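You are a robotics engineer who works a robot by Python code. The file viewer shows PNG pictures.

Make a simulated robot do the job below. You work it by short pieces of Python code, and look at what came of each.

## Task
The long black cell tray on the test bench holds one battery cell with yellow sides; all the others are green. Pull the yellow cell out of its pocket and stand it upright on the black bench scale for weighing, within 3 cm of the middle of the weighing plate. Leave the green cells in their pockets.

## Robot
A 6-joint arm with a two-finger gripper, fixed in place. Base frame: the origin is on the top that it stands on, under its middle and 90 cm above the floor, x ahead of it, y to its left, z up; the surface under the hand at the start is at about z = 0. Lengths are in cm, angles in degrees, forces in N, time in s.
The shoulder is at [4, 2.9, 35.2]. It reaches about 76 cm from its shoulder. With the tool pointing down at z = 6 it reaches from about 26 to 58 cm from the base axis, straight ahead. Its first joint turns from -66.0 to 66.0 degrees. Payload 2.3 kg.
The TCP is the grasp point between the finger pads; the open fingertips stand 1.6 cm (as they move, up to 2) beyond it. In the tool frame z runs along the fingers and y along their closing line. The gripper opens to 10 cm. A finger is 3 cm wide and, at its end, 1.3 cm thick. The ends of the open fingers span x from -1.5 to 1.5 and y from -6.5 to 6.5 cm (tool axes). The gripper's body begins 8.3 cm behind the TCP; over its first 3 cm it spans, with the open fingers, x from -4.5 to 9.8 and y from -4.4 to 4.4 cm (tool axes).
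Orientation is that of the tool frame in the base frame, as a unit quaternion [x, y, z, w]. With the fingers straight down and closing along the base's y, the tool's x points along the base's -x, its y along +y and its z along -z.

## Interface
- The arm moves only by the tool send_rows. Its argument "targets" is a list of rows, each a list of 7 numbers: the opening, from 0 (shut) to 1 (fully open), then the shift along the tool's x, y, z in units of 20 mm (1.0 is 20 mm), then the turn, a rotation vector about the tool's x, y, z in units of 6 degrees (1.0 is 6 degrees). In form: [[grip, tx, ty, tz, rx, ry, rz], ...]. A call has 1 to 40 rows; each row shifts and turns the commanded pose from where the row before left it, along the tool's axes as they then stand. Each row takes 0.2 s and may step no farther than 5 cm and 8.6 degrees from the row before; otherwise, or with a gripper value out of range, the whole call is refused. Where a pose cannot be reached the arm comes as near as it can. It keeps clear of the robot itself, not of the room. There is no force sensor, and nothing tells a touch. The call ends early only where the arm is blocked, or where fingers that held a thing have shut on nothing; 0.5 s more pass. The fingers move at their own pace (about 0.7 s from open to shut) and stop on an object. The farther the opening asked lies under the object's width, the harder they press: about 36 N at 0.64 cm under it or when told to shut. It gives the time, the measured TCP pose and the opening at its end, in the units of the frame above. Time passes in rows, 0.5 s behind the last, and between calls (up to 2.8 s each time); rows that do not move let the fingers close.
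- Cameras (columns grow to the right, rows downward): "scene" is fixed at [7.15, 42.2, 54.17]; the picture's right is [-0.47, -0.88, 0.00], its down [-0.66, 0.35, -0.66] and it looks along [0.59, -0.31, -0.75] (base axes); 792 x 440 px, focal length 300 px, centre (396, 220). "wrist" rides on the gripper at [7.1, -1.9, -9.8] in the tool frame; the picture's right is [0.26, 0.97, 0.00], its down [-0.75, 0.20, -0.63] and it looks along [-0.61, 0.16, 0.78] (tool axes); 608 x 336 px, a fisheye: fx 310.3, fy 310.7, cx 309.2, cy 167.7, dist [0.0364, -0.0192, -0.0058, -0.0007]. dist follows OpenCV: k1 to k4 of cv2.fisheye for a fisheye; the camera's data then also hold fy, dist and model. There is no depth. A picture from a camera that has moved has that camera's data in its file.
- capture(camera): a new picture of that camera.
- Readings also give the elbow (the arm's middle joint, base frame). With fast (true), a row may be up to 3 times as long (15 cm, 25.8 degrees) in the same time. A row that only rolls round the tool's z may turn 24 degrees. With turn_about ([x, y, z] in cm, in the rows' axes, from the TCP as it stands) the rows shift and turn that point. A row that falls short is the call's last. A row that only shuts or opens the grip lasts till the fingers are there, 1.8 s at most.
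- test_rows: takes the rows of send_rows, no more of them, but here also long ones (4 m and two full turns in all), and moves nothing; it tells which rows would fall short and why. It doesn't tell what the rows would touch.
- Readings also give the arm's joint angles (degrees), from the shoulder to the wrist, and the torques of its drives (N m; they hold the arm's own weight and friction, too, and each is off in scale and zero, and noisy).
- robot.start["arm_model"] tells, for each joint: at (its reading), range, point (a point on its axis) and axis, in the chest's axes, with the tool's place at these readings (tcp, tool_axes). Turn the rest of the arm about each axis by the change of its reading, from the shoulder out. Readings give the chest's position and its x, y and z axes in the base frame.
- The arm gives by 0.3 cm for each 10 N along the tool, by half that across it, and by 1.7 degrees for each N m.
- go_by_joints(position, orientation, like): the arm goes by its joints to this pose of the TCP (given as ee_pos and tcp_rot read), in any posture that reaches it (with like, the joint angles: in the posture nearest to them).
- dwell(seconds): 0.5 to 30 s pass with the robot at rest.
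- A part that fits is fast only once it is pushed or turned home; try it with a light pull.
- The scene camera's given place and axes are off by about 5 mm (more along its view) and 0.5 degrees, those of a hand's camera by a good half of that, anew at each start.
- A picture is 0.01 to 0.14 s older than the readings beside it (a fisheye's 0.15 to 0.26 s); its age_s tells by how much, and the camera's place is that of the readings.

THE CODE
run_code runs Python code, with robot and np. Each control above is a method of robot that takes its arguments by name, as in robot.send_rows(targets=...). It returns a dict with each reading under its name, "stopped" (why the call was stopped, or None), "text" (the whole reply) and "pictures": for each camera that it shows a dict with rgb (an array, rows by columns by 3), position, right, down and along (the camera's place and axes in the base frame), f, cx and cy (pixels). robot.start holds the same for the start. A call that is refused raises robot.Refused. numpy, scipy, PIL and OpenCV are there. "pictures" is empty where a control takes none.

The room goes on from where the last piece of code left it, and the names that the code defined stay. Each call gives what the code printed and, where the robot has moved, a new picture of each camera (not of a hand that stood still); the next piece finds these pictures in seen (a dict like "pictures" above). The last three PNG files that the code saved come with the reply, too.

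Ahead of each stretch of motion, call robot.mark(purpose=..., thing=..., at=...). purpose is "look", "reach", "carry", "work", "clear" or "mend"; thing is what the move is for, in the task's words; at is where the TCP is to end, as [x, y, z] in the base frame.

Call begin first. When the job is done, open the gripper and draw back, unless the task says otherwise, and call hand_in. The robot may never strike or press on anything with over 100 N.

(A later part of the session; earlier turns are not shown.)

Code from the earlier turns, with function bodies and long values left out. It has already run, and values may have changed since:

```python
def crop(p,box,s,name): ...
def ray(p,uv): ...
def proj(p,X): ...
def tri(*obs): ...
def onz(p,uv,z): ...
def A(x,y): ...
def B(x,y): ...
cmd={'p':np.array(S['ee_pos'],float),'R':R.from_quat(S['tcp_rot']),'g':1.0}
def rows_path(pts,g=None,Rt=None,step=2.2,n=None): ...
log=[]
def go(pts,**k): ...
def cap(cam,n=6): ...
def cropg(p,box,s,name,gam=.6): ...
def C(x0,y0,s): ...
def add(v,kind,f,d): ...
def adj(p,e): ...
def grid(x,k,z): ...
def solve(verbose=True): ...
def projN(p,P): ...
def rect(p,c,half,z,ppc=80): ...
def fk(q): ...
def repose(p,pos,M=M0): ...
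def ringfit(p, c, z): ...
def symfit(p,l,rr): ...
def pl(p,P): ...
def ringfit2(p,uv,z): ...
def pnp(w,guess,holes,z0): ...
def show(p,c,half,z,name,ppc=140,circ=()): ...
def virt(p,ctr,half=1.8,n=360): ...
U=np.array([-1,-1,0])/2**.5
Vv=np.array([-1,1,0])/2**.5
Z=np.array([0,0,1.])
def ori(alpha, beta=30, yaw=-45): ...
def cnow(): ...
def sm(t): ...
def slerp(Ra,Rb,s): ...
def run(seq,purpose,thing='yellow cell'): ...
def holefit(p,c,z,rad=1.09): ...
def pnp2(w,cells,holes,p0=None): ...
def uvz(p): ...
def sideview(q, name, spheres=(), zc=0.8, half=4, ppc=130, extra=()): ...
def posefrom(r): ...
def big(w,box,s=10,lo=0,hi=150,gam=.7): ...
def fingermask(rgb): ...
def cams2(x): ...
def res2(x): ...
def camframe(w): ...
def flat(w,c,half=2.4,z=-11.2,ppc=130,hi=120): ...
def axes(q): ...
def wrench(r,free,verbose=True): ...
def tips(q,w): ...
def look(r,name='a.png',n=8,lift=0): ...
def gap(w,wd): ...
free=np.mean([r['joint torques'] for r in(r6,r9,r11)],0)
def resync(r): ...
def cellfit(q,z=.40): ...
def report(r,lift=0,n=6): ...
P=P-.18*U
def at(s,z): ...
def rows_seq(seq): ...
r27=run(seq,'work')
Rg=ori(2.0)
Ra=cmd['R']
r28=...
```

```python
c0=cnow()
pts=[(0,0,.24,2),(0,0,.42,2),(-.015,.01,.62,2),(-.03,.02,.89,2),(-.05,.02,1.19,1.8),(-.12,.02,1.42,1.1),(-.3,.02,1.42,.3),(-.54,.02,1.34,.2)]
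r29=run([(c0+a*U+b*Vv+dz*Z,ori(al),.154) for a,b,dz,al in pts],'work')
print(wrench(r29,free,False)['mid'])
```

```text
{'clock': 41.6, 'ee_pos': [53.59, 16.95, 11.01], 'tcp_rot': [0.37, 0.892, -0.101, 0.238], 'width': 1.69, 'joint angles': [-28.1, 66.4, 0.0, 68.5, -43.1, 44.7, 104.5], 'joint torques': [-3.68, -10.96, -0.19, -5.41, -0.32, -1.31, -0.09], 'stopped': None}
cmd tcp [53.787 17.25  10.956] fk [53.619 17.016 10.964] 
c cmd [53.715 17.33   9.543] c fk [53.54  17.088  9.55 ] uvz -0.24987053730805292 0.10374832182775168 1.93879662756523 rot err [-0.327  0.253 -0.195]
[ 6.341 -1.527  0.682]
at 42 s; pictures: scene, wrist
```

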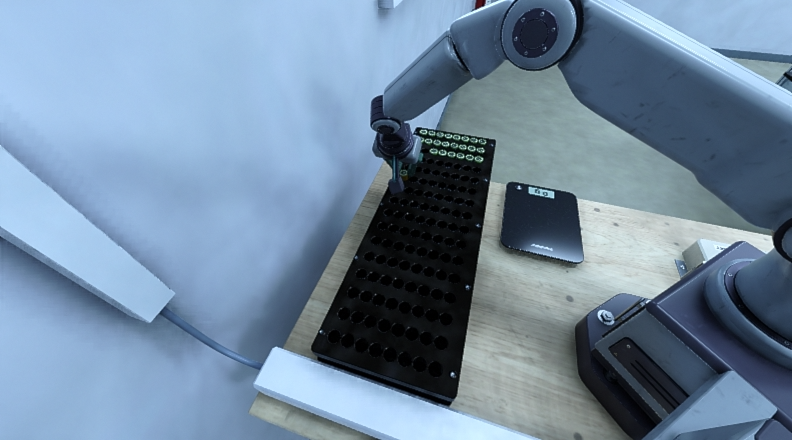

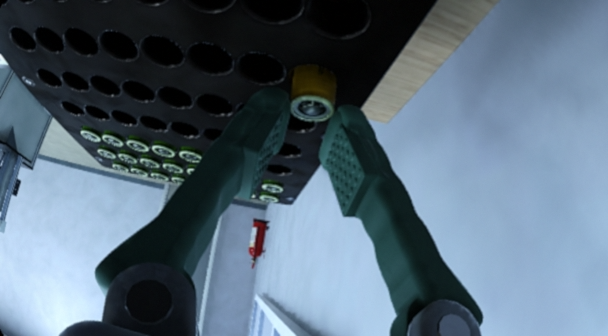

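```python
q29=report(r29,lift=1.05)
```

```text
taken
rms 0.22 cam [-8.564  6.551  8.312] delta [-0.048  0.064 -0.023 -0.066  0.124  0.335] protr 0.442
A [1.377 0.007 1.848] B [-1.773 -0.004  1.856] mid [-0.198  0.002  1.852]
cell [-0.255 -0.057]
gap 1.625 cell [-0.241 -0.08   1.45 ] A [1.345 0.009 1.852] B [-1.74  -0.001  1.86 ] dA 1.586 dB 1.499 web clearance 1.048
[ 6.341 -1.527  0.682]
at 42 s; pictures: a.png
```

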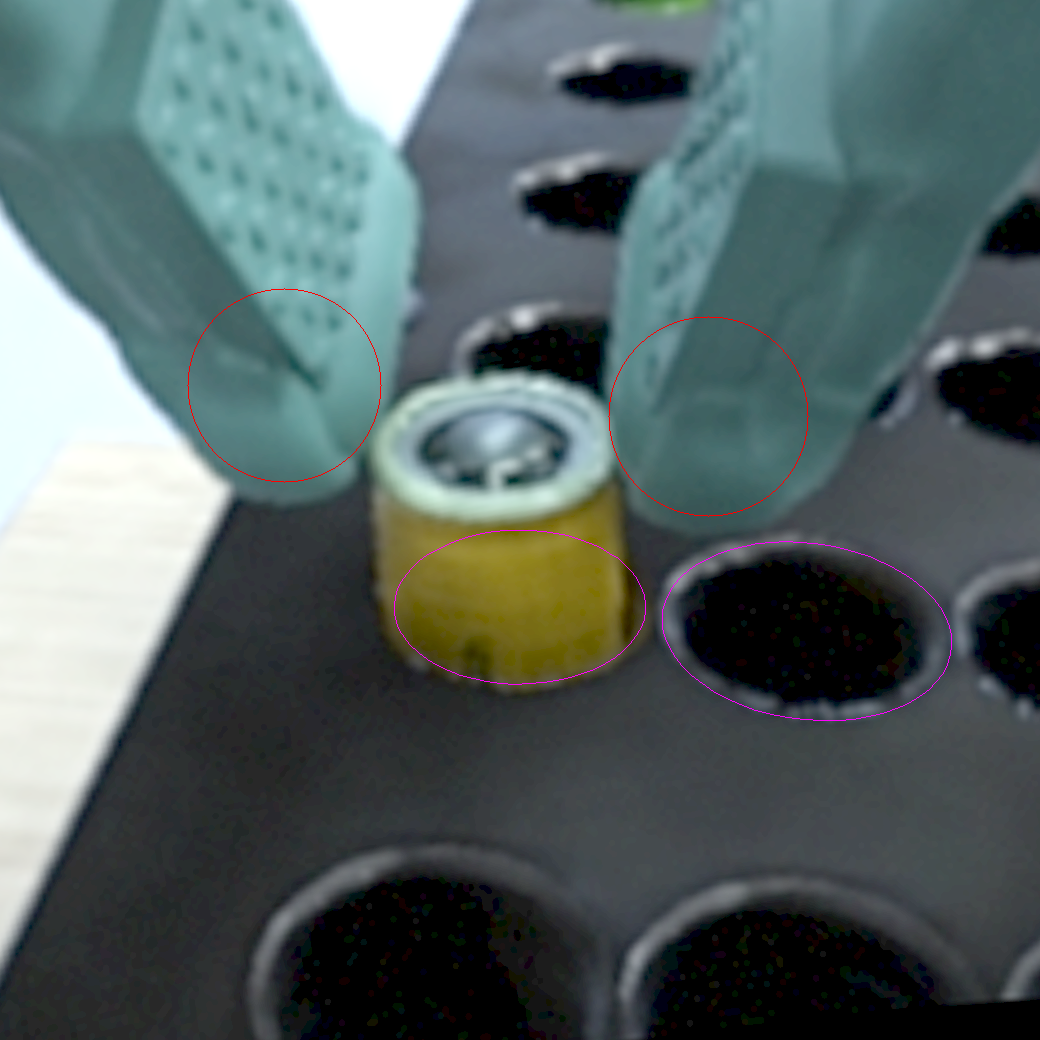

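```python
Rg=cmd['R'];c0=cnow()
r30=run([(c0-.06*U,Rg,.185),(c0-.08*U,Rg,.185)],'work')
```

```text
{'clock': 42.1, 'ee_pos': [53.64, 17.18, 11.06], 'tcp_rot': [0.371, 0.892, -0.101, 0.238], 'width': 2.02, 'joint angles': [-28.1, 66.6, 0.0, 67.8, -42.5, 44.9, 104.0], 'joint torques': [-2.38, -11.4, -0.24, -4.88, -0.4, -0.8, -0.1], 'stopped': None}
cmd tcp [53.844 17.307 10.956] fk [53.747 17.174 10.992] 
c cmd [53.771 17.387  9.543] c fk [53.668 17.253  9.579] uvz -0.45689656557092034 0.13065343649981712 1.9669266247289041 rot err [-0.044  0.276 -0.279]
at 42 s; pictures: scene, wrist
```

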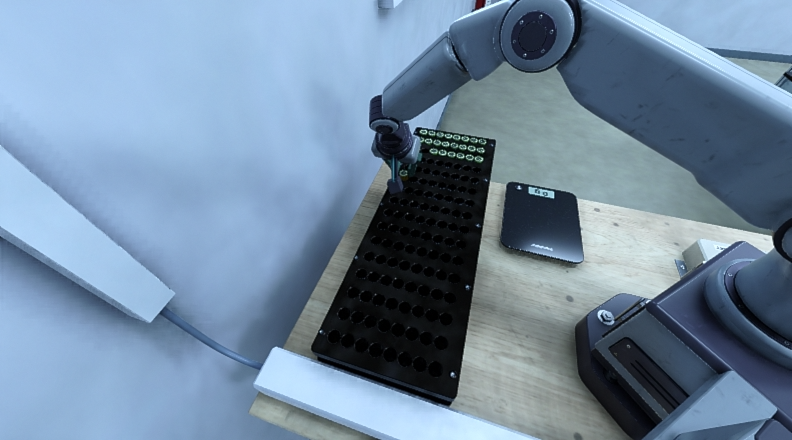

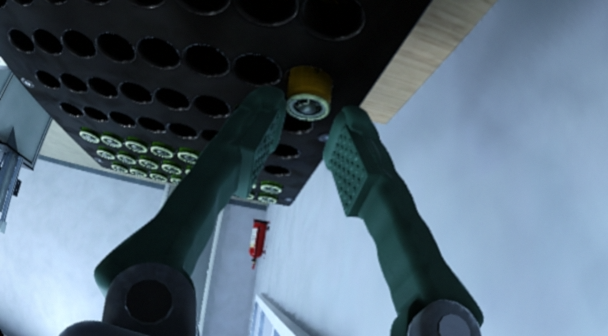

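```python
q30=report(r30,lift=1.05)
```

```text
taken
rms 0.21 cam [-8.464  6.765  8.247] delta [ 0.004 -0.075 -0.041 -0.143 -0.07   0.029] protr 0.447
A [1.363 0.083 1.752] B [-2.117  0.063  1.752] mid [-0.377  0.073  1.752]
cell [-0.071  0.184]
gap 1.985 cell [-0.177  0.138  1.45 ] A [1.346 0.084 1.754] B [-2.099  0.064  1.754] dA 1.523 dB 1.922 web clearance 0.950
[ 4.223 -0.465 -0.212]
at 42 s; pictures: a.png
```

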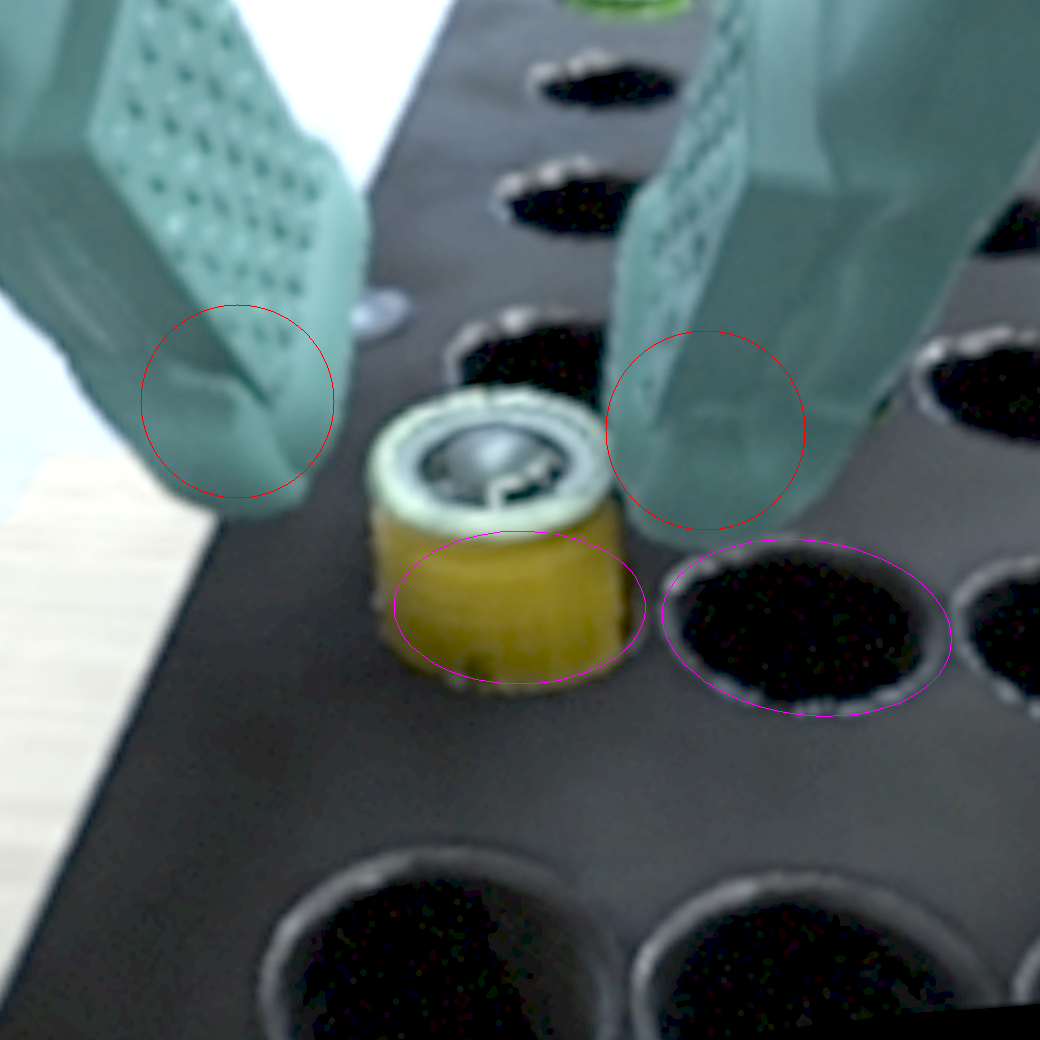

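```python
Rg=cmd['R'];c0=cnow();K=c0+1.08*U-.43*Z-.15*U*0
seq=[]
for s in(.2,.6,.9,1):
    Ri=ori(.2-5.3*s);seq.append((K+(Ri*Rg.inv()).apply(c0-K)-.06*s*Z-.06*U*min(1,2*s),Ri,.185))
r31=run(seq,'work')
F=wrench(r31,free,False)['mid'];print(F)
if F[0]>2.5:
    Rg=cmd['R'];c0=cnow()
    r32=run([(c0+.03*U-.04*Z,Rg,.155),(c0+.08*U-.05*Z,Rg,.155)],'work')
    print(wrench(r32,free,False)['mid'])
```

```text
{'clock': 43.2, 'ee_pos': [53.83, 17.35, 10.81], 'tcp_rot': [0.357, 0.896, -0.144, 0.219], 'width': 2.02, 'joint angles': [-28.8, 70.7, 0.0, 58.7, -38.6, 53.8, 96.4], 'joint torques': [-3.36, -11.81, -0.21, -5.45, -0.4, -1.09, -0.08], 'stopped': None}
cmd tcp [54.004 17.467 10.789] fk [53.82  17.341 10.786] 
c cmd [53.838 17.454  9.381] c fk [53.642 17.318  9.38 ] uvz -0.4842939052121811 0.1946005475991579 1.768028855802676 rot err [-0.439  0.538  0.087]
[ 5.656 -1.302 -1.166]
{'clock': 43.9, 'ee_pos': [53.75, 17.06, 10.71], 'tcp_rot': [0.358, 0.897, -0.145, 0.217], 'width': 1.74, 'joint angles': [-28.6, 70.7, 0.0, 58.9, -38.5, 53.8, 96.3], 'joint torques': [-3.81, -12.1, -0.21, -5.02, -0.37, -1.36, -0.01], 'stopped': None}
cmd tcp [53.947 17.41  10.739] fk [53.761 17.115 10.696] 
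c cmd [53.782 17.397  9.331] c fk [53.577 17.091  9.291] uvz -0.27756649634512165 0.08020471936841127 1.6791477706898306 rot err [-0.495  0.793 -0.09 ]
[ 6.488 -1.519 -0.177]
at 44 s; pictures: scene, wrist
```

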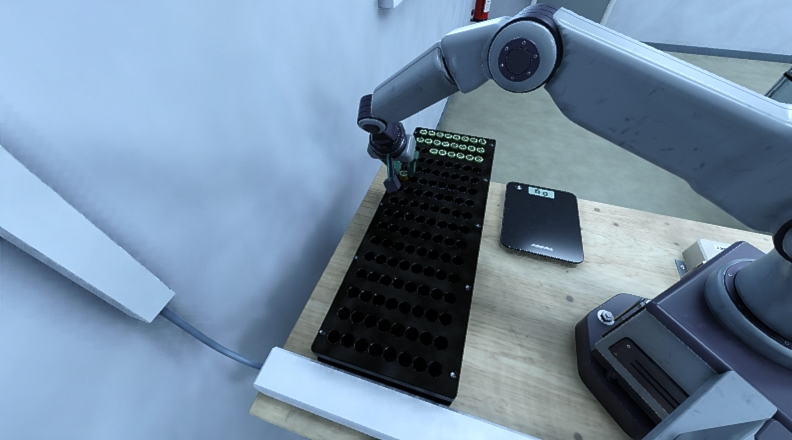

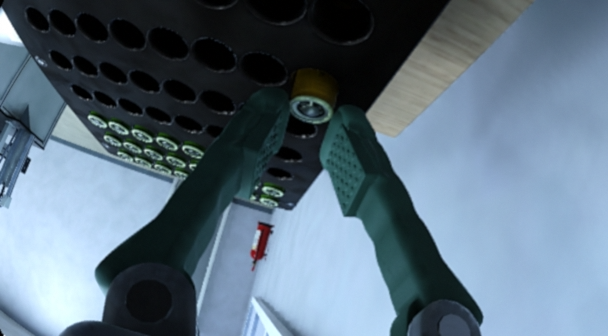

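```python
q32=report(log[-1],lift=.9)
```

```text
taken
rms 0.24 cam [-7.954  7.039  8.208] delta [ 0.061  0.078  0.03   0.01  -0.098  0.13 ] protr 0.436
A [ 1.319 -0.051  1.725] B [-1.864 -0.062  1.394] mid [-0.273 -0.056  1.559]
cell [-0.396  0.028]
gap 1.68 cell [-0.222 -0.029  1.3  ] A [ 1.289 -0.049  1.725] B [-1.835 -0.06   1.401] dA 1.510 dB 1.613 web clearance 0.918
[ 6.488 -1.519 -0.177]
at 44 s; pictures: a.png
```

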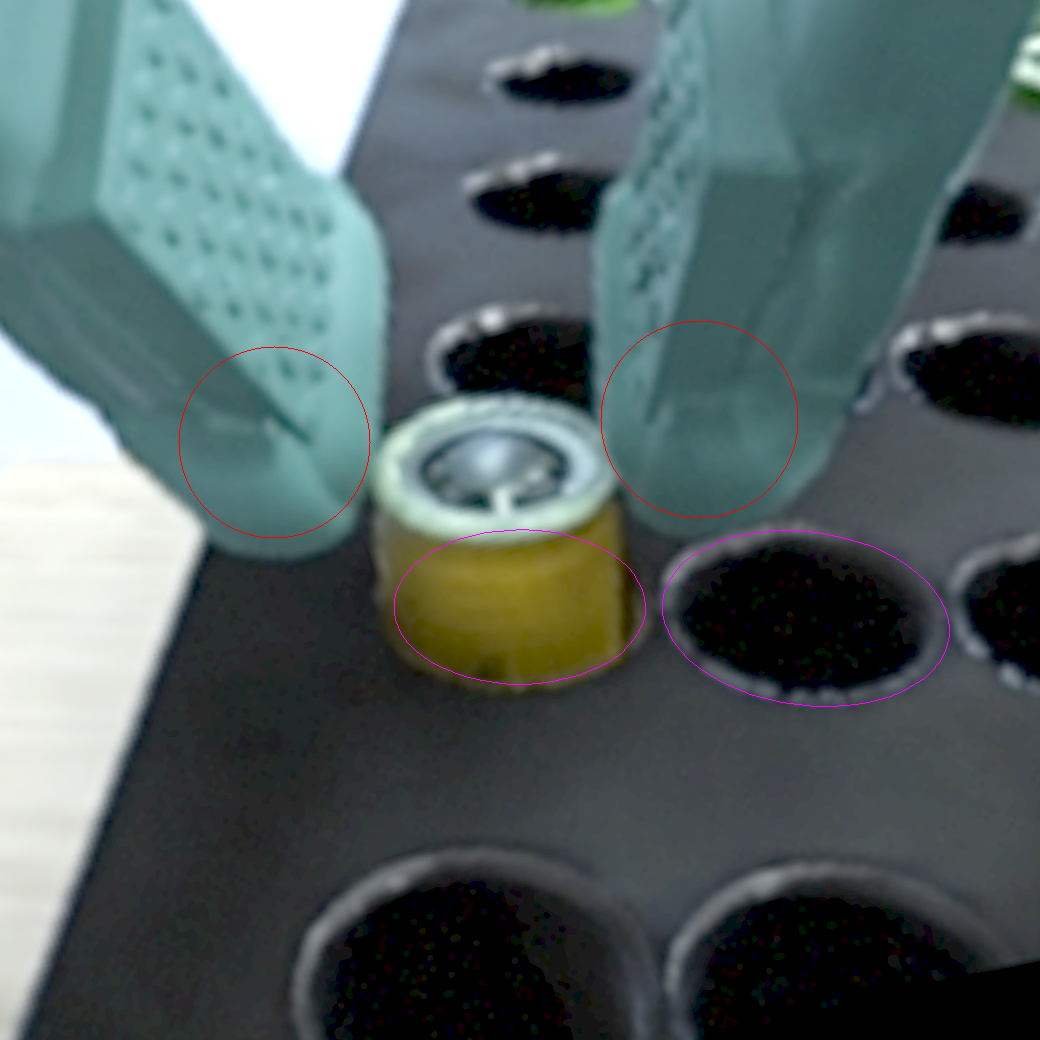

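```python
c0=cnow()
pts=[(.2,0,-5.1),(.45,.03,-4.3),(.72,.05,-2.6),(.97,.03,-2.4)]
r33=run([(c0+a*U+dz*Z,ori(al),.155) for a,dz,al in pts],'work')
print(wrench(r33,free,False)['mid'])
```

```text
{'clock': 45.1, 'ee_pos': [53.35, 16.78, 10.82], 'tcp_rot': [0.364, 0.894, -0.116, 0.234], 'width': 1.7, 'joint angles': [-28.4, 67.2, 0.0, 67.1, -42.4, 46.8, 102.7], 'joint torques': [0.09, -10.74, -0.22, -1.23, -0.27, 1.5, -0.12], 'stopped': None}
cmd tcp [53.214 16.677 10.773] fk [53.389 16.955 10.815] 
c cmd [53.096 16.712  9.361] c fk [53.279 16.99   9.402] uvz 0.004647833459539925 0.2195621790123935 1.7905128031611763 rot err [ 0.006 -0.333  0.161]
[-6.148 -0.799 -2.516]
at 45 s; pictures: scene, wrist
```

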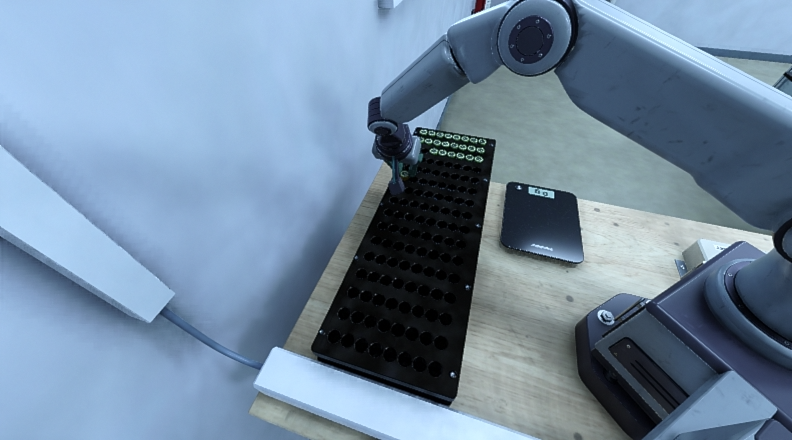

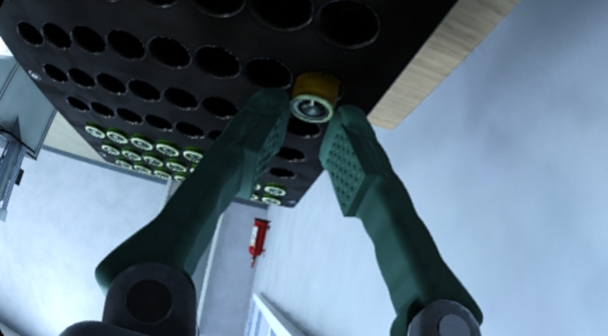

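```python
q33=report(r33,lift=.9)
```

```text
taken
rms 0.26 cam [-8.654  6.594  8.052] delta [ 0.033 -0.031  0.065 -0.064 -0.185  0.001] protr 0.446
A [1.646 0.068 1.645] B [-1.512  0.067  1.523] mid [0.067 0.068 1.584]
cell [0.156 0.156]
gap 1.65 cell [0.101 0.126 1.3  ] A [1.621 0.07  1.647] B [-1.487  0.069  1.527] dA 1.520 dB 1.588 web clearance 0.892
[-6.148 -0.799 -2.516]
at 45 s; pictures: a.png
```

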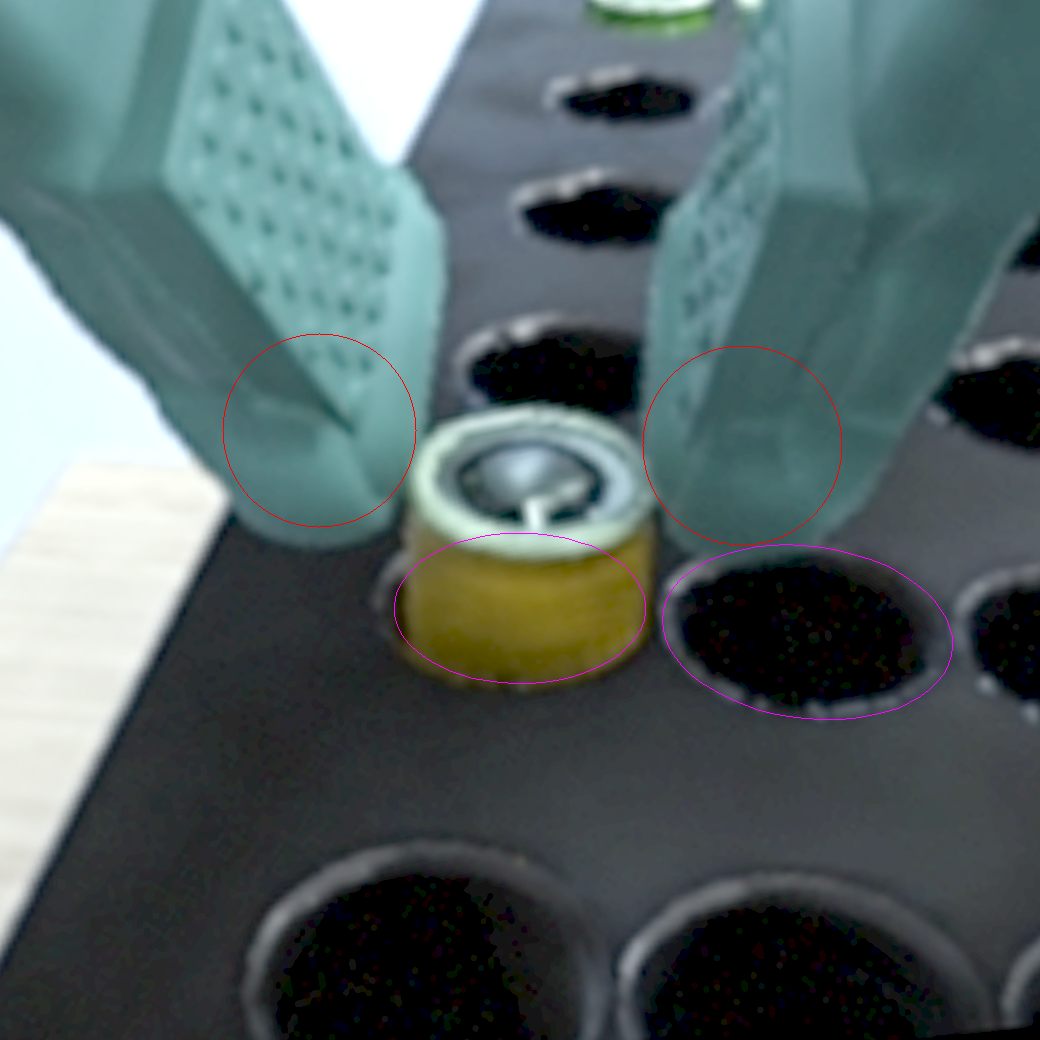

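```python
Rg=cmd['R'];c0=cnow()
r34=run([(c0+.07*U-.06*Z,Rg,.186),(c0+.12*U-.06*Z,Rg,.186)],'work')
print(wrench(r34,free,False)['mid'])
```

```text
{'clock': 45.7, 'ee_pos': [53.3, 16.79, 10.88], 'tcp_rot': [0.363, 0.895, -0.116, 0.231], 'width': 2.01, 'joint angles': [-28.2, 66.9, 0.0, 67.6, -42.2, 46.6, 102.4], 'joint torques': [-0.41, -9.54, -0.15, -1.46, -0.12, 1.01, -0.11], 'stopped': None}
cmd tcp [53.129 16.592 10.713] fk [53.302 16.775 10.851] 
c cmd [53.011 16.627  9.301] c fk [53.185 16.811  9.439] uvz 0.19693330447997434 0.1597636231193121 1.8272586677711207 rot err [ 0.091 -0.061  0.176]
[-4.207 -0.758  0.287]
at 46 s; pictures: scene, wrist
```

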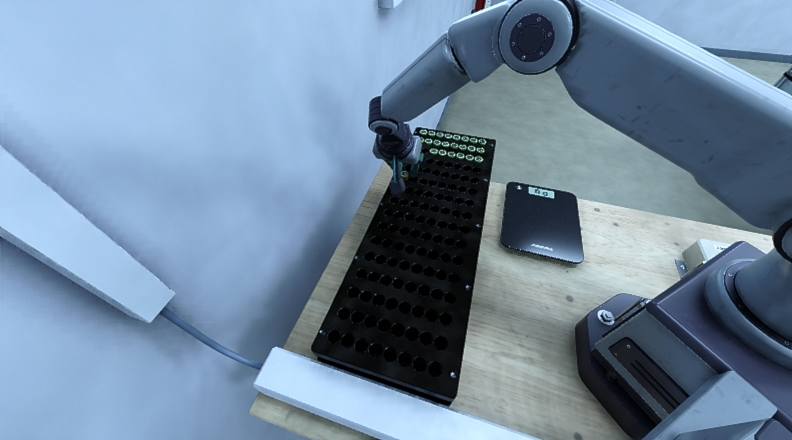

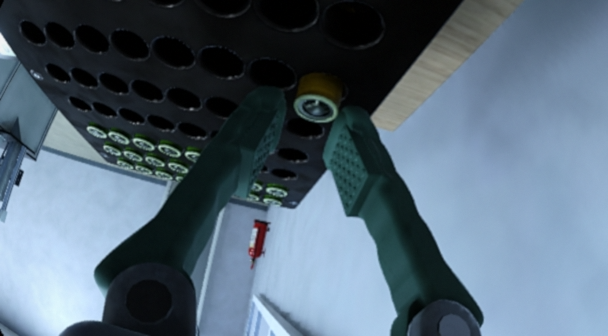

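```python
q34=report(r34,lift=.75)
```

```text
taken
rms 0.25 cam [-8.761  6.445  8.149] delta [ 0.044 -0.042  0.009 -0.014 -0.108 -0.018] protr 0.443
A [1.982 0.062 1.67 ] B [-1.485  0.067  1.528] mid [0.248 0.065 1.599]
cell [ 0.085 -0.   ]
gap 2.015 cell [ 0.075 -0.03   1.15 ] A [1.984 0.062 1.67 ] B [-1.488  0.067  1.528] dA 1.909 dB 1.563 web clearance 1.041
[-4.207 -0.758  0.287]
at 46 s; pictures: a.png
```

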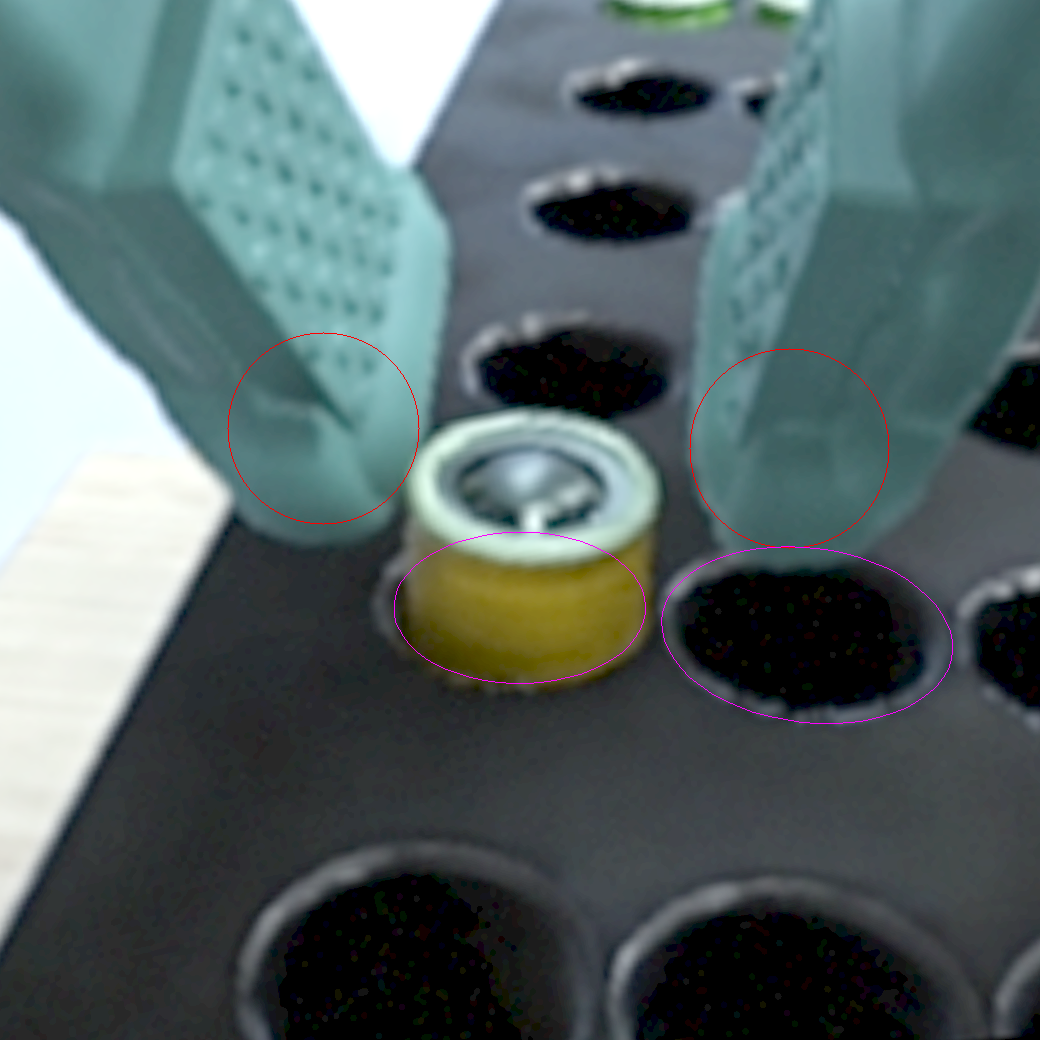

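```python
Rg=cmd['R'];c0=cnow();K=c0-1.1*U-.45*Z
seq=[]
for s in(.2,.6,.9,1):
    Ri=ori(-2.4+9*s);seq.append((K+(Ri*Rg.inv()).apply(c0-K)-.03*s*Z+.02*U*min(1,2*s),Ri,.186))
r35=run(seq,'work')
F=wrench(r35,free,False)['mid'];print(F)
if F[0]<-2.2:
    Rg=cmd['R'];c0=cnow()
    r36=run([(c0-.02*U-.05*Z,Rg,.156),(c0-.05*U-.06*Z,Rg,.156)],'work')
    print(wrench(r36,free,False)['mid'])
q36=report(log[-1],lift=.7)
```

```text
{'clock': 46.7, 'ee_pos': [52.98, 16.62, 10.73], 'tcp_rot': [0.38, 0.886, -0.046, 0.262], 'width': 2.06, 'joint angles': [-27.3, 62.5, 0.0, 80.1, -54.4, 33.3, 119.2], 'joint torques': [0.15, -8.39, -0.18, -0.91, 0.03, 1.2, -0.13], 'stopped': None}
cmd tcp [52.918 16.381 10.498] fk [53.046 16.67  10.608] 
c cmd [52.957 16.572  9.094] c fk [53.09  16.861  9.204] uvz 0.22896460960275414 0.261982962585419 1.5923474539580145 rot err [-0.019 -0.277  0.424]
[-5.47  -0.278  1.474]
{'clock': 47.5, 'ee_pos': [53.23, 16.62, 10.67], 'tcp_rot': [0.381, 0.885, -0.044, 0.262], 'width': 1.68, 'joint angles': [-27.2, 62.5, 0.0, 80.1, -54.4, 33.1, 119.4], 'joint torques': [-0.17, -7.94, -0.21, -0.29, 0.11, 1.24, -0.13], 'stopped': None}
cmd tcp [52.954 16.417 10.438] fk [53.099 16.647 10.597] 
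c cmd [52.992 16.608  9.034] c fk [53.146 16.844  9.195] uvz 0.20107519061112872 0.20994979171321726 1.582943252896703 rot err [ 0.234 -0.378  0.25 ]
[-6.211 -1.168  1.982]
taken
rms 0.32 cam [-9.448  5.696  7.661] delta [ 0.028  0.078  0.072 -0.021 -0.017  0.216] protr 0.43
A [1.739 0.026 1.265] B [-1.376  0.035  1.66 ] mid [0.182 0.031 1.462]
cell [ 0.042 -0.042]
gap 1.675 cell [ 0.055 -0.061  1.1  ] A [1.737 0.026 1.265] B [-1.373  0.035  1.66 ] dA 1.681 dB 1.429 web clearance 0.569
[-6.211 -1.168  1.982]
at 48 s; pictures: scene, wrist, a.png
```

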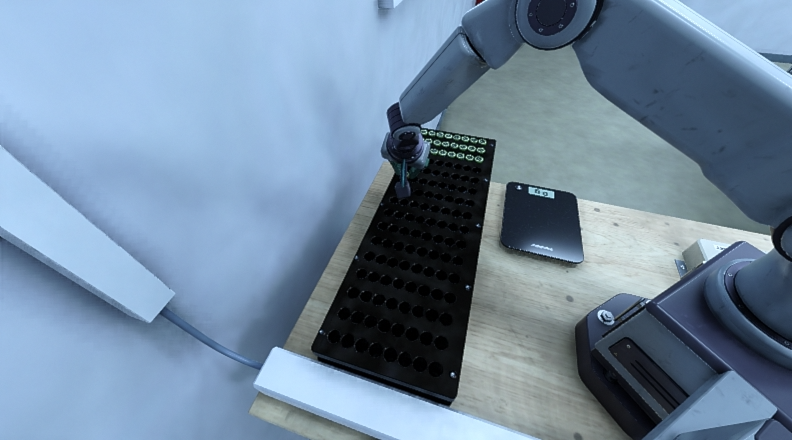

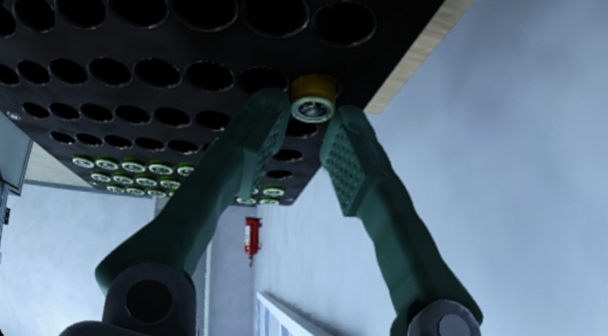

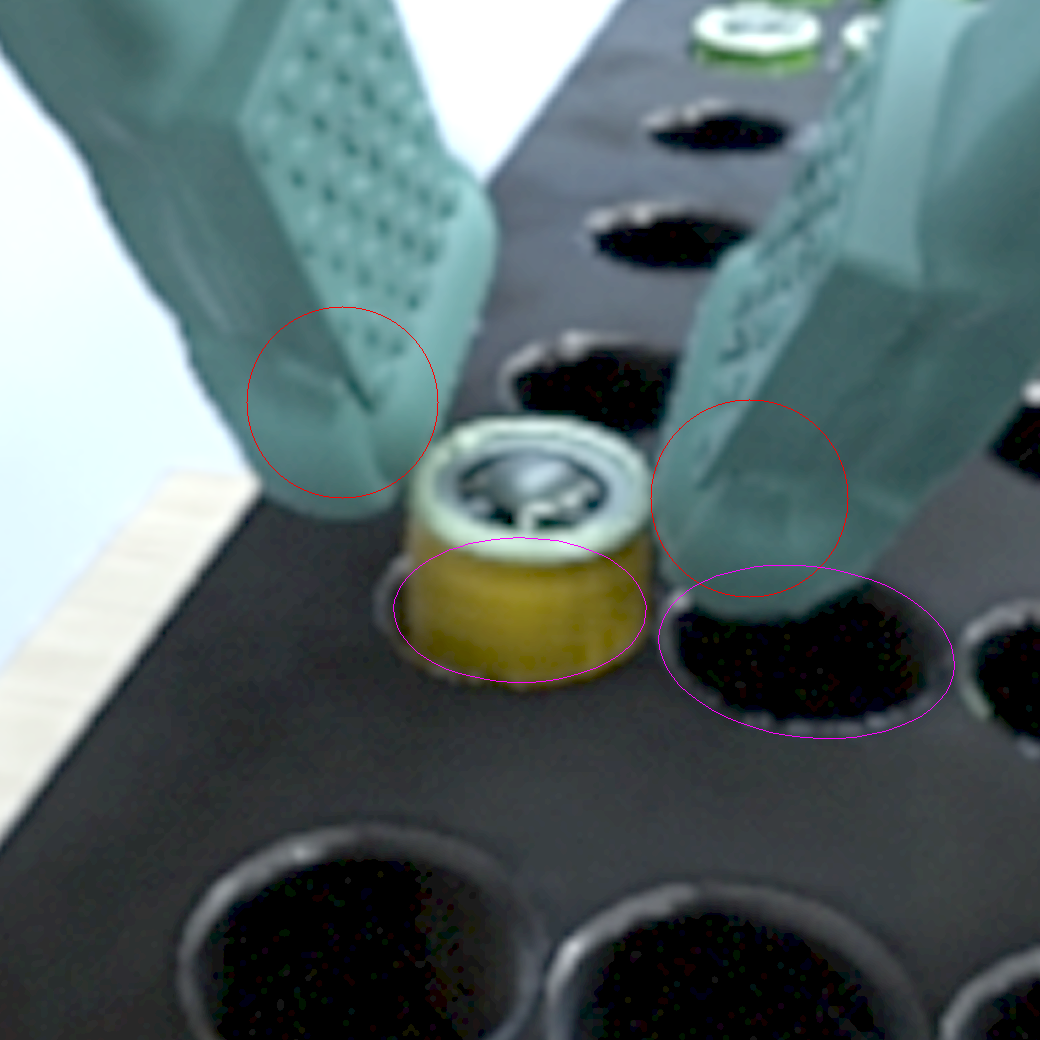

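```python
c0=cnow();a0_=6.6
pts=[(-.12,0,-.3),(-.25,.04,-1.7),(-.42,.06,-2.8),(-.6,.06,-3.3),(-.82,.03,-3.1),(-.99,-.02,-2.95)]
r37=run([(c0+a*U+dz*Z,ori(a0_+al),.156) for a,dz,al in pts],'work')
q37=report(r37,lift=.65)
```

```text
{'clock': 49.1, 'ee_pos': [53.57, 16.89, 10.44], 'tcp_rot': [0.375, 0.89, -0.078, 0.248], 'width': 1.66, 'joint angles': [-27.7, 65.3, 0.0, 73.0, -47.0, 39.4, 109.9], 'joint torques': [-3.07, -11.17, -0.13, -5.77, -0.43, -1.36, -0.06], 'stopped': None}
cmd tcp [53.705 17.168 10.424] fk [53.516 16.92  10.415] 
c cmd [53.692 17.308  9.014] c fk [53.489 17.045  9.003] uvz -0.1835284317369303 0.1103628835206734 1.3915028982635018 rot err [-0.574  0.57   0.139]
taken
rms 0.64 cam [-8.862  6.302  7.613] delta [ 0.043  0.004 -0.027 -0.06  -0.06   0.112] protr 0.435
A [1.39  0.042 1.165] B [-1.726  0.045  1.325] mid [-0.168  0.043  1.245]
cell [-0.014  0.325]
gap 1.635 cell [-0.112  0.288  1.05 ] A [1.378 0.043 1.167] B [-1.713  0.046  1.326] dA 1.490 dB 1.601 web clearance 0.371
[ 6.931 -0.351  1.151]
at 49 s; pictures: scene, wrist, a.png
```

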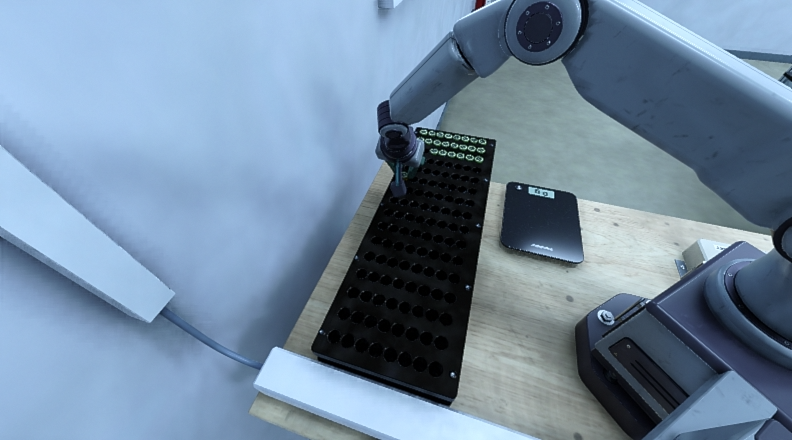

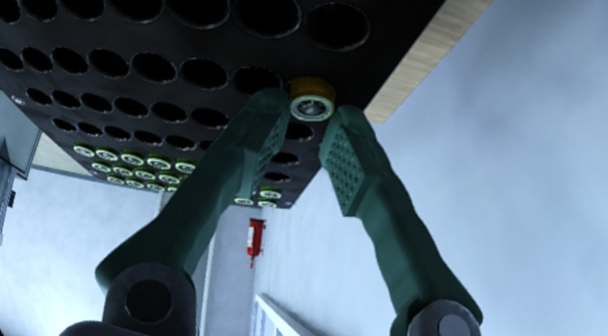

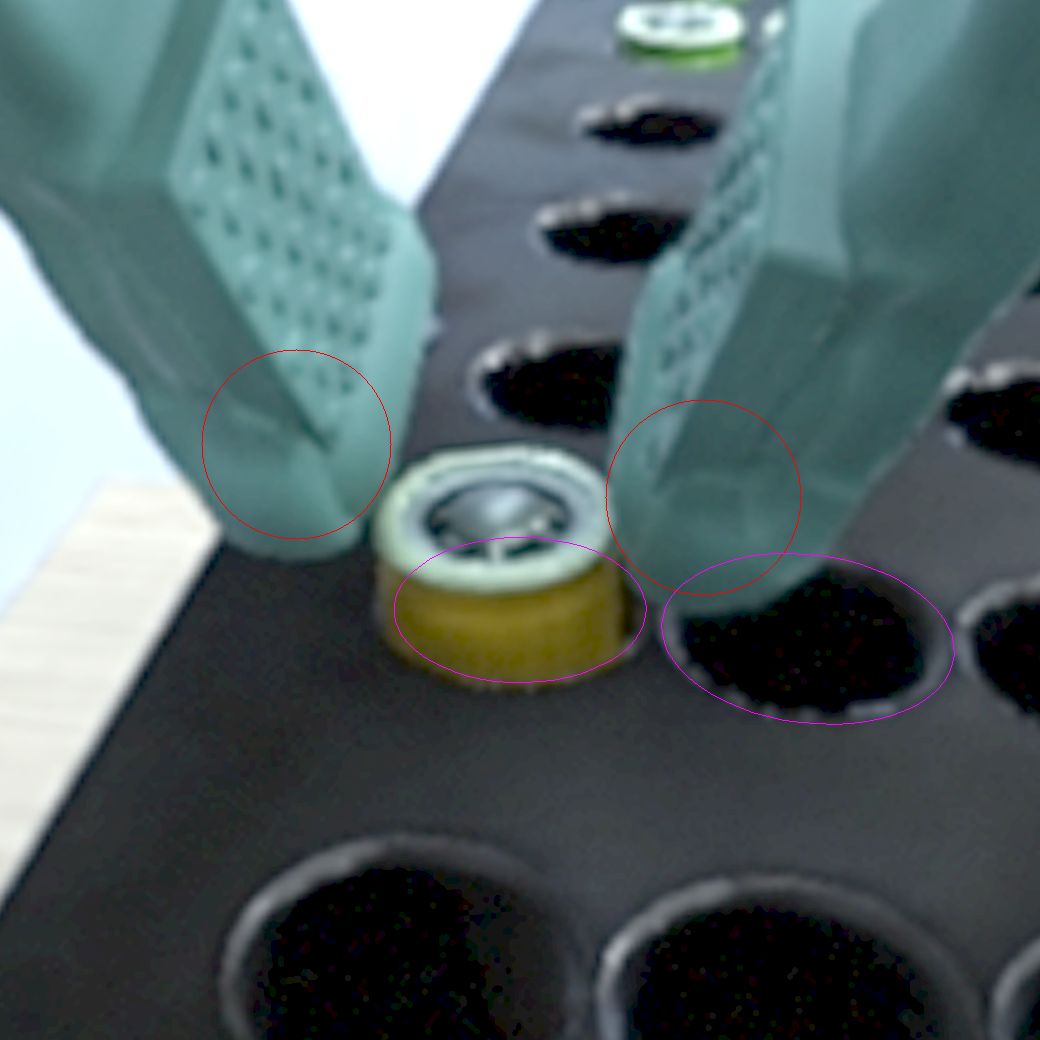

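```python
Rg=cmd['R'];a0_=3.65;c0=cnow();c1_=c0-.13*U;K=c1_+1.04*U-.35*Z
seq=[(c0-.05*U,Rg,.187),(c0-.09*U,Rg,.187)]
for s in(.2,.6,.9,1):
    Ri=ori(a0_-9*s);seq.append((K+(Ri*Rg.inv()).apply(c1_-K),Ri,.187))
r38=run(seq,'work')
q38=report(r38,lift=.42)
```

```text
{'clock': 50.7, 'ee_pos': [53.74, 17.37, 10.2], 'tcp_rot': [0.359, 0.895, -0.145, 0.22], 'width': 2.01, 'joint angles': [-28.8, 71.6, 0.0, 58.2, -38.8, 53.8, 97.0], 'joint torques': [-3.44, -12.07, -0.19, -5.29, -0.41, -1.17, -0.07], 'stopped': None}
cmd tcp [53.983 17.446 10.254] fk [53.767 17.259 10.21 ] 
c cmd [53.814 17.429  8.847] c fk [53.588 17.233  8.804] uvz -0.3859556689853432 0.1724965681384175 1.1921301188951166 rot err [-0.414  0.389 -0.304]
taken
rms 0.25 cam [-7.996  7.106  7.566] delta [-0.036 -0.041  0.099 -0.332  0.336  0.688] protr 0.424
A [ 1.337 -0.024  1.137] B [-2.12  -0.036  0.829] mid [-0.391 -0.03   0.983]
cell [-0.071  0.127]
gap 2.03 cell [-0.154  0.096  0.82 ] A [ 1.347 -0.024  1.137] B [-2.129 -0.037  0.827] dA 1.501 dB 1.975 web clearance 0.337
[ 5.877 -1.321 -0.953]
at 51 s; pictures: scene, wrist, a.png
```

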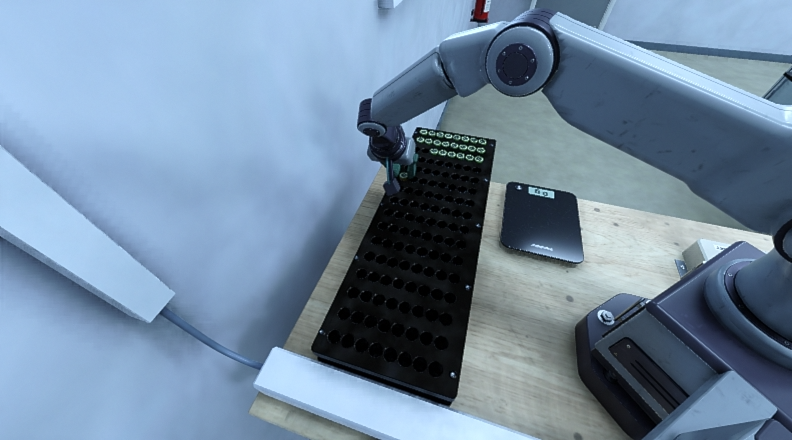

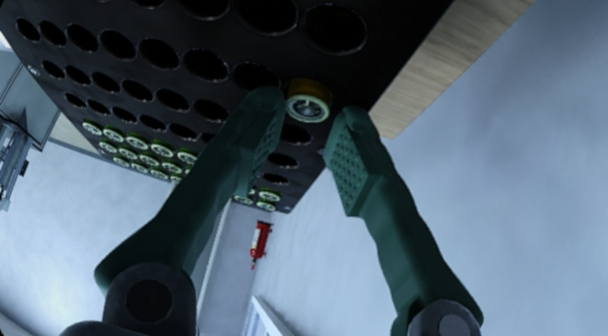

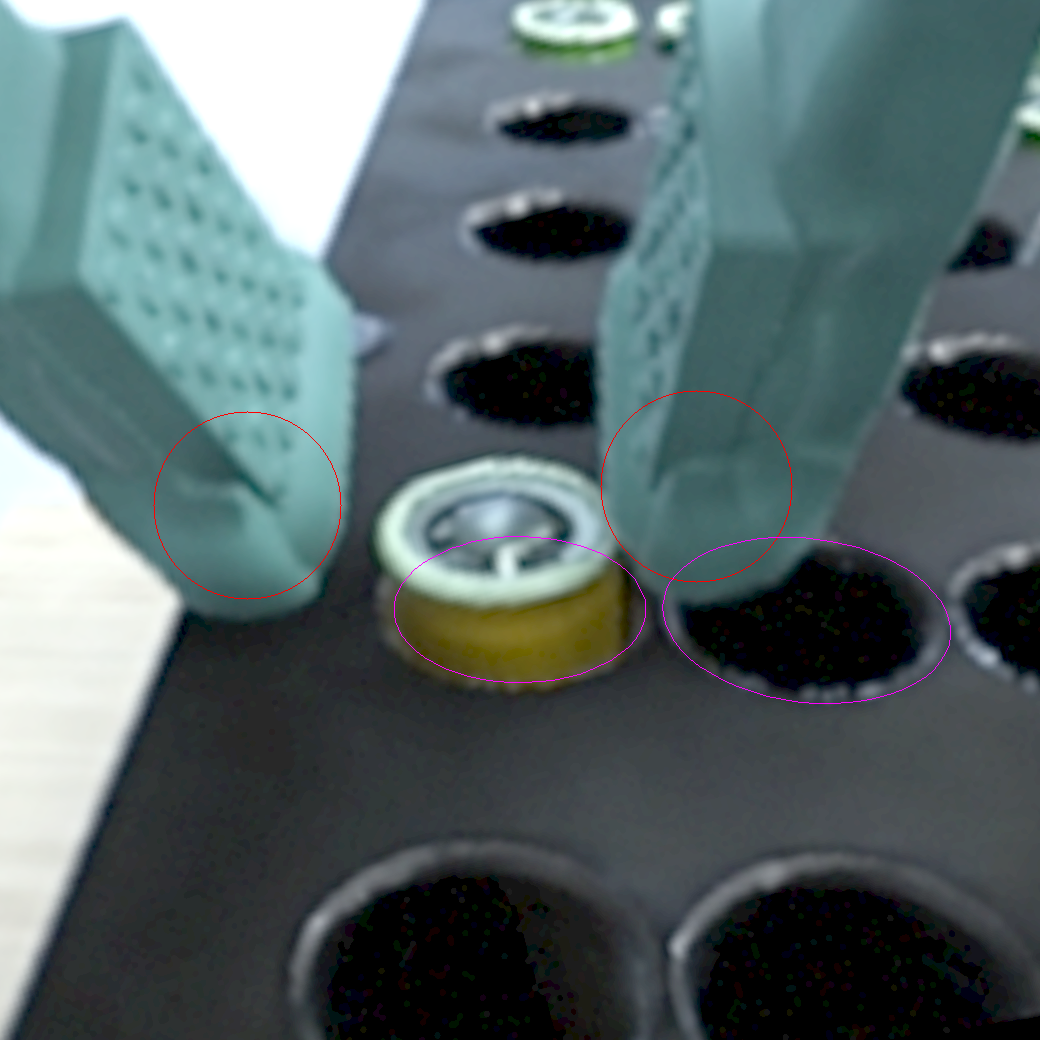

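```python
Rg=cmd['R'];c0=cnow()
r39=run([(c0+.03*U-.03*Z,Rg,.156),(c0+.12*U-.04*Z,Rg,.156)],'work')
q39=report(r39,lift=.33)
```

```text
{'clock': 51.6, 'ee_pos': [53.75, 17.35, 10.15], 'tcp_rot': [0.356, 0.897, -0.144, 0.218], 'width': 1.75, 'joint angles': [-28.7, 71.5, 0.0, 58.6, -38.7, 53.2, 96.6], 'joint torques': [-2.9, -11.95, -0.14, -4.36, -0.42, -0.73, -0.02], 'stopped': None}
cmd tcp [53.898 17.361 10.214] fk [53.757 17.264 10.098] 
c cmd [53.729 17.344  8.807] c fk [53.574 17.242  8.692] uvz -0.382896403242512 0.1895134908235084 1.0807564916074082 rot err [-0.173  0.559  0.167]
taken
rms 0.21 cam [-8.039  7.008  7.626] delta [-0.071  0.068  0.067  0.02  -0.284  0.136] protr 0.426
A [ 1.38  -0.012  1.137] B [-1.813 -0.019  0.811] mid [-0.216 -0.015  0.974]
cell [-0.085 -0.   ]
gap 1.675 cell [-0.189 -0.021  0.73 ] A [ 1.342 -0.009  1.138] B [-1.776 -0.016  0.819] dA 1.531 dB 1.587 web clearance 0.338
[ 3.838 -1.18  -0.958]
at 52 s; pictures: scene, wrist, a.png
```

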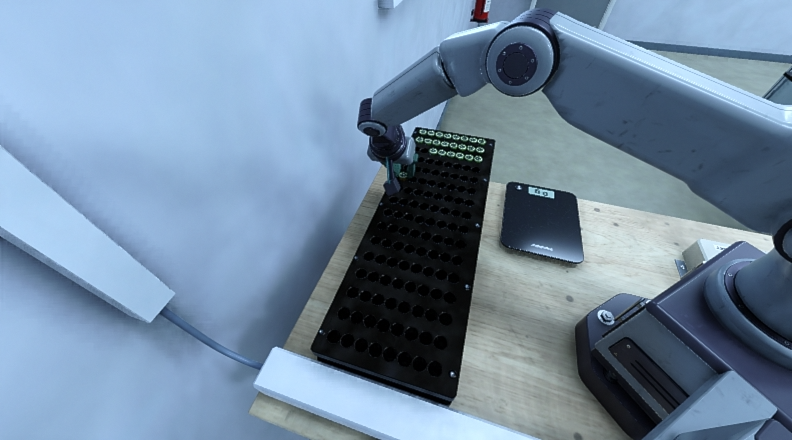

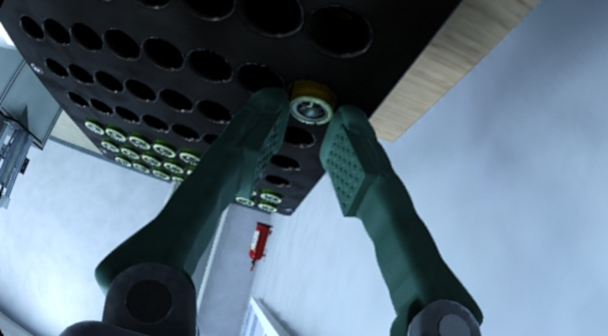

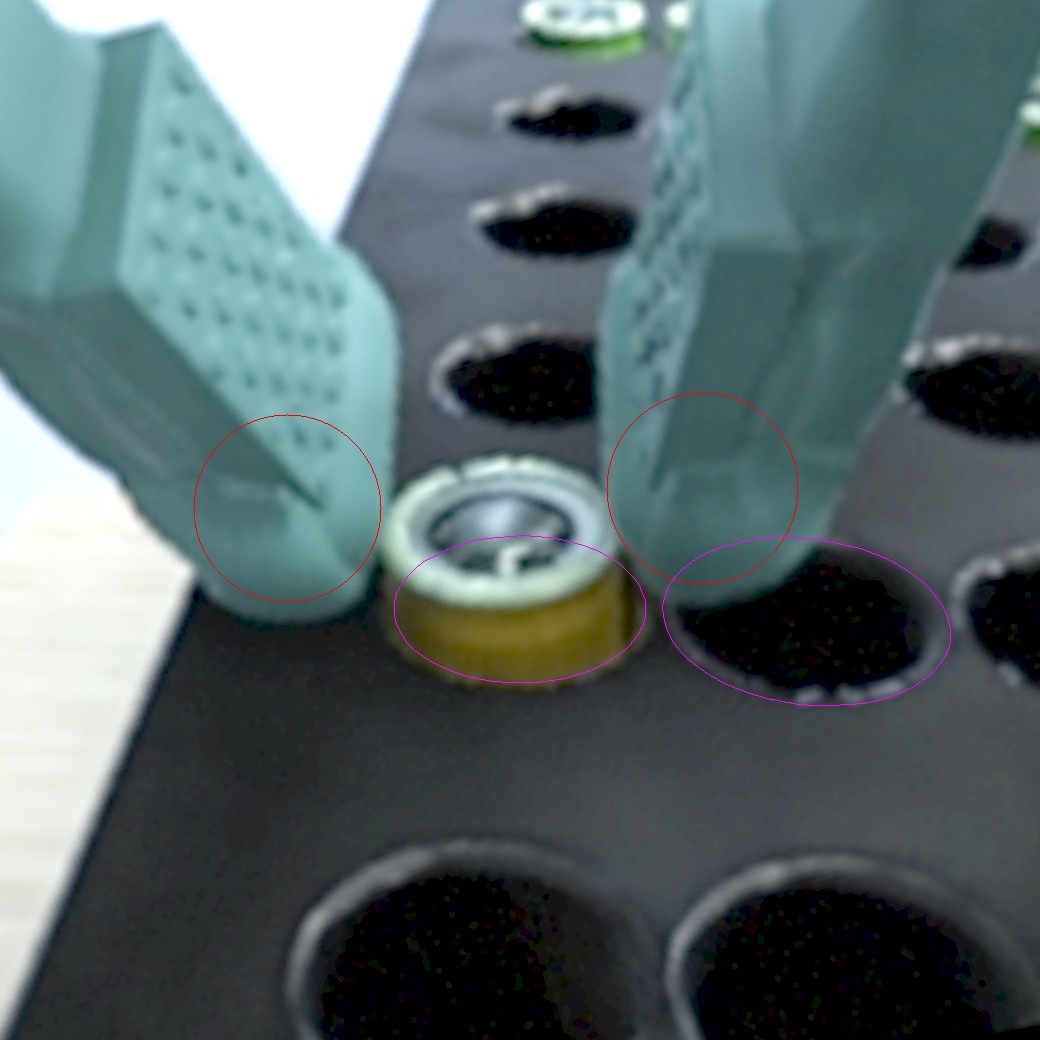

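```python
P=P-.16*U
c0=cnow();a0_=-5.35
pts=[(.15,0,.3),(.33,.15,1.2),(.36,.55,1.2),(.36,.9,1.2)]
r40=run([(c0+a*U+dz*Z,ori(a0_+al),.156) for a,dz,al in pts],'work')
r40=robot.dwell(seconds=.5);print(r40['width'])
q40=report(r40,lift=1.2)
r41=robot.dwell(seconds=3);print(r41['width'])
w41=cap('wrist',8)
qq=dict(q40,rgb=w41['rgb']);print(uvz(cellfit(q40,1.6)),uvz(cellfit(qq,1.6)),gap(q40,1.72),gap(qq,1.72))
sideview(qq,'b.png')
```

```text
{'clock': 52.8, 'ee_pos': [53.59, 17.09, 11.09], 'tcp_rot': [0.359, 0.896, -0.135, 0.224], 'width': 1.71, 'joint angles': [-28.6, 68.8, 0.0, 62.3, -39.7, 51.4, 98.3], 'joint torques': [-1.53, -11.82, -0.18, -3.51, -0.43, 0.17, -0.13], 'stopped': None}
cmd tcp [53.623 17.086 11.116] fk [53.603 17.105 11.117] 
c cmd [53.474 17.09   9.707] c fk [53.446 17.1    9.709] uvz -0.0316676286523866 0.17949689665247504 2.0968716218851657 rot err [-0.346  0.358  0.115]
1.71
taken
rms 0.24 cam [-8.363  6.855  8.498] delta [ 0.102  0.009  0.021 -0.035 -0.166  0.152] protr 0.445
A [1.542 0.079 2.05 ] B [-1.618  0.074  1.798] mid [-0.038  0.076  1.924]
cell [0.042 0.014]
gap 1.65 cell [-0.027  0.013  1.6  ] A [1.512 0.081 2.051] B [-1.588  0.076  1.804] dA 1.538 dB 1.562 web clearance 1.266
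[ 0.39  -0.279 -1.858]
1.71
taken
[-0.027  0.013  1.6  ] [-0.038  0.022  1.6  ] [0.835 2.485 1.65 ] [0.835 2.485 1.65 ]
at 56 s; pictures: scene, wrist, a.png, b.png
```

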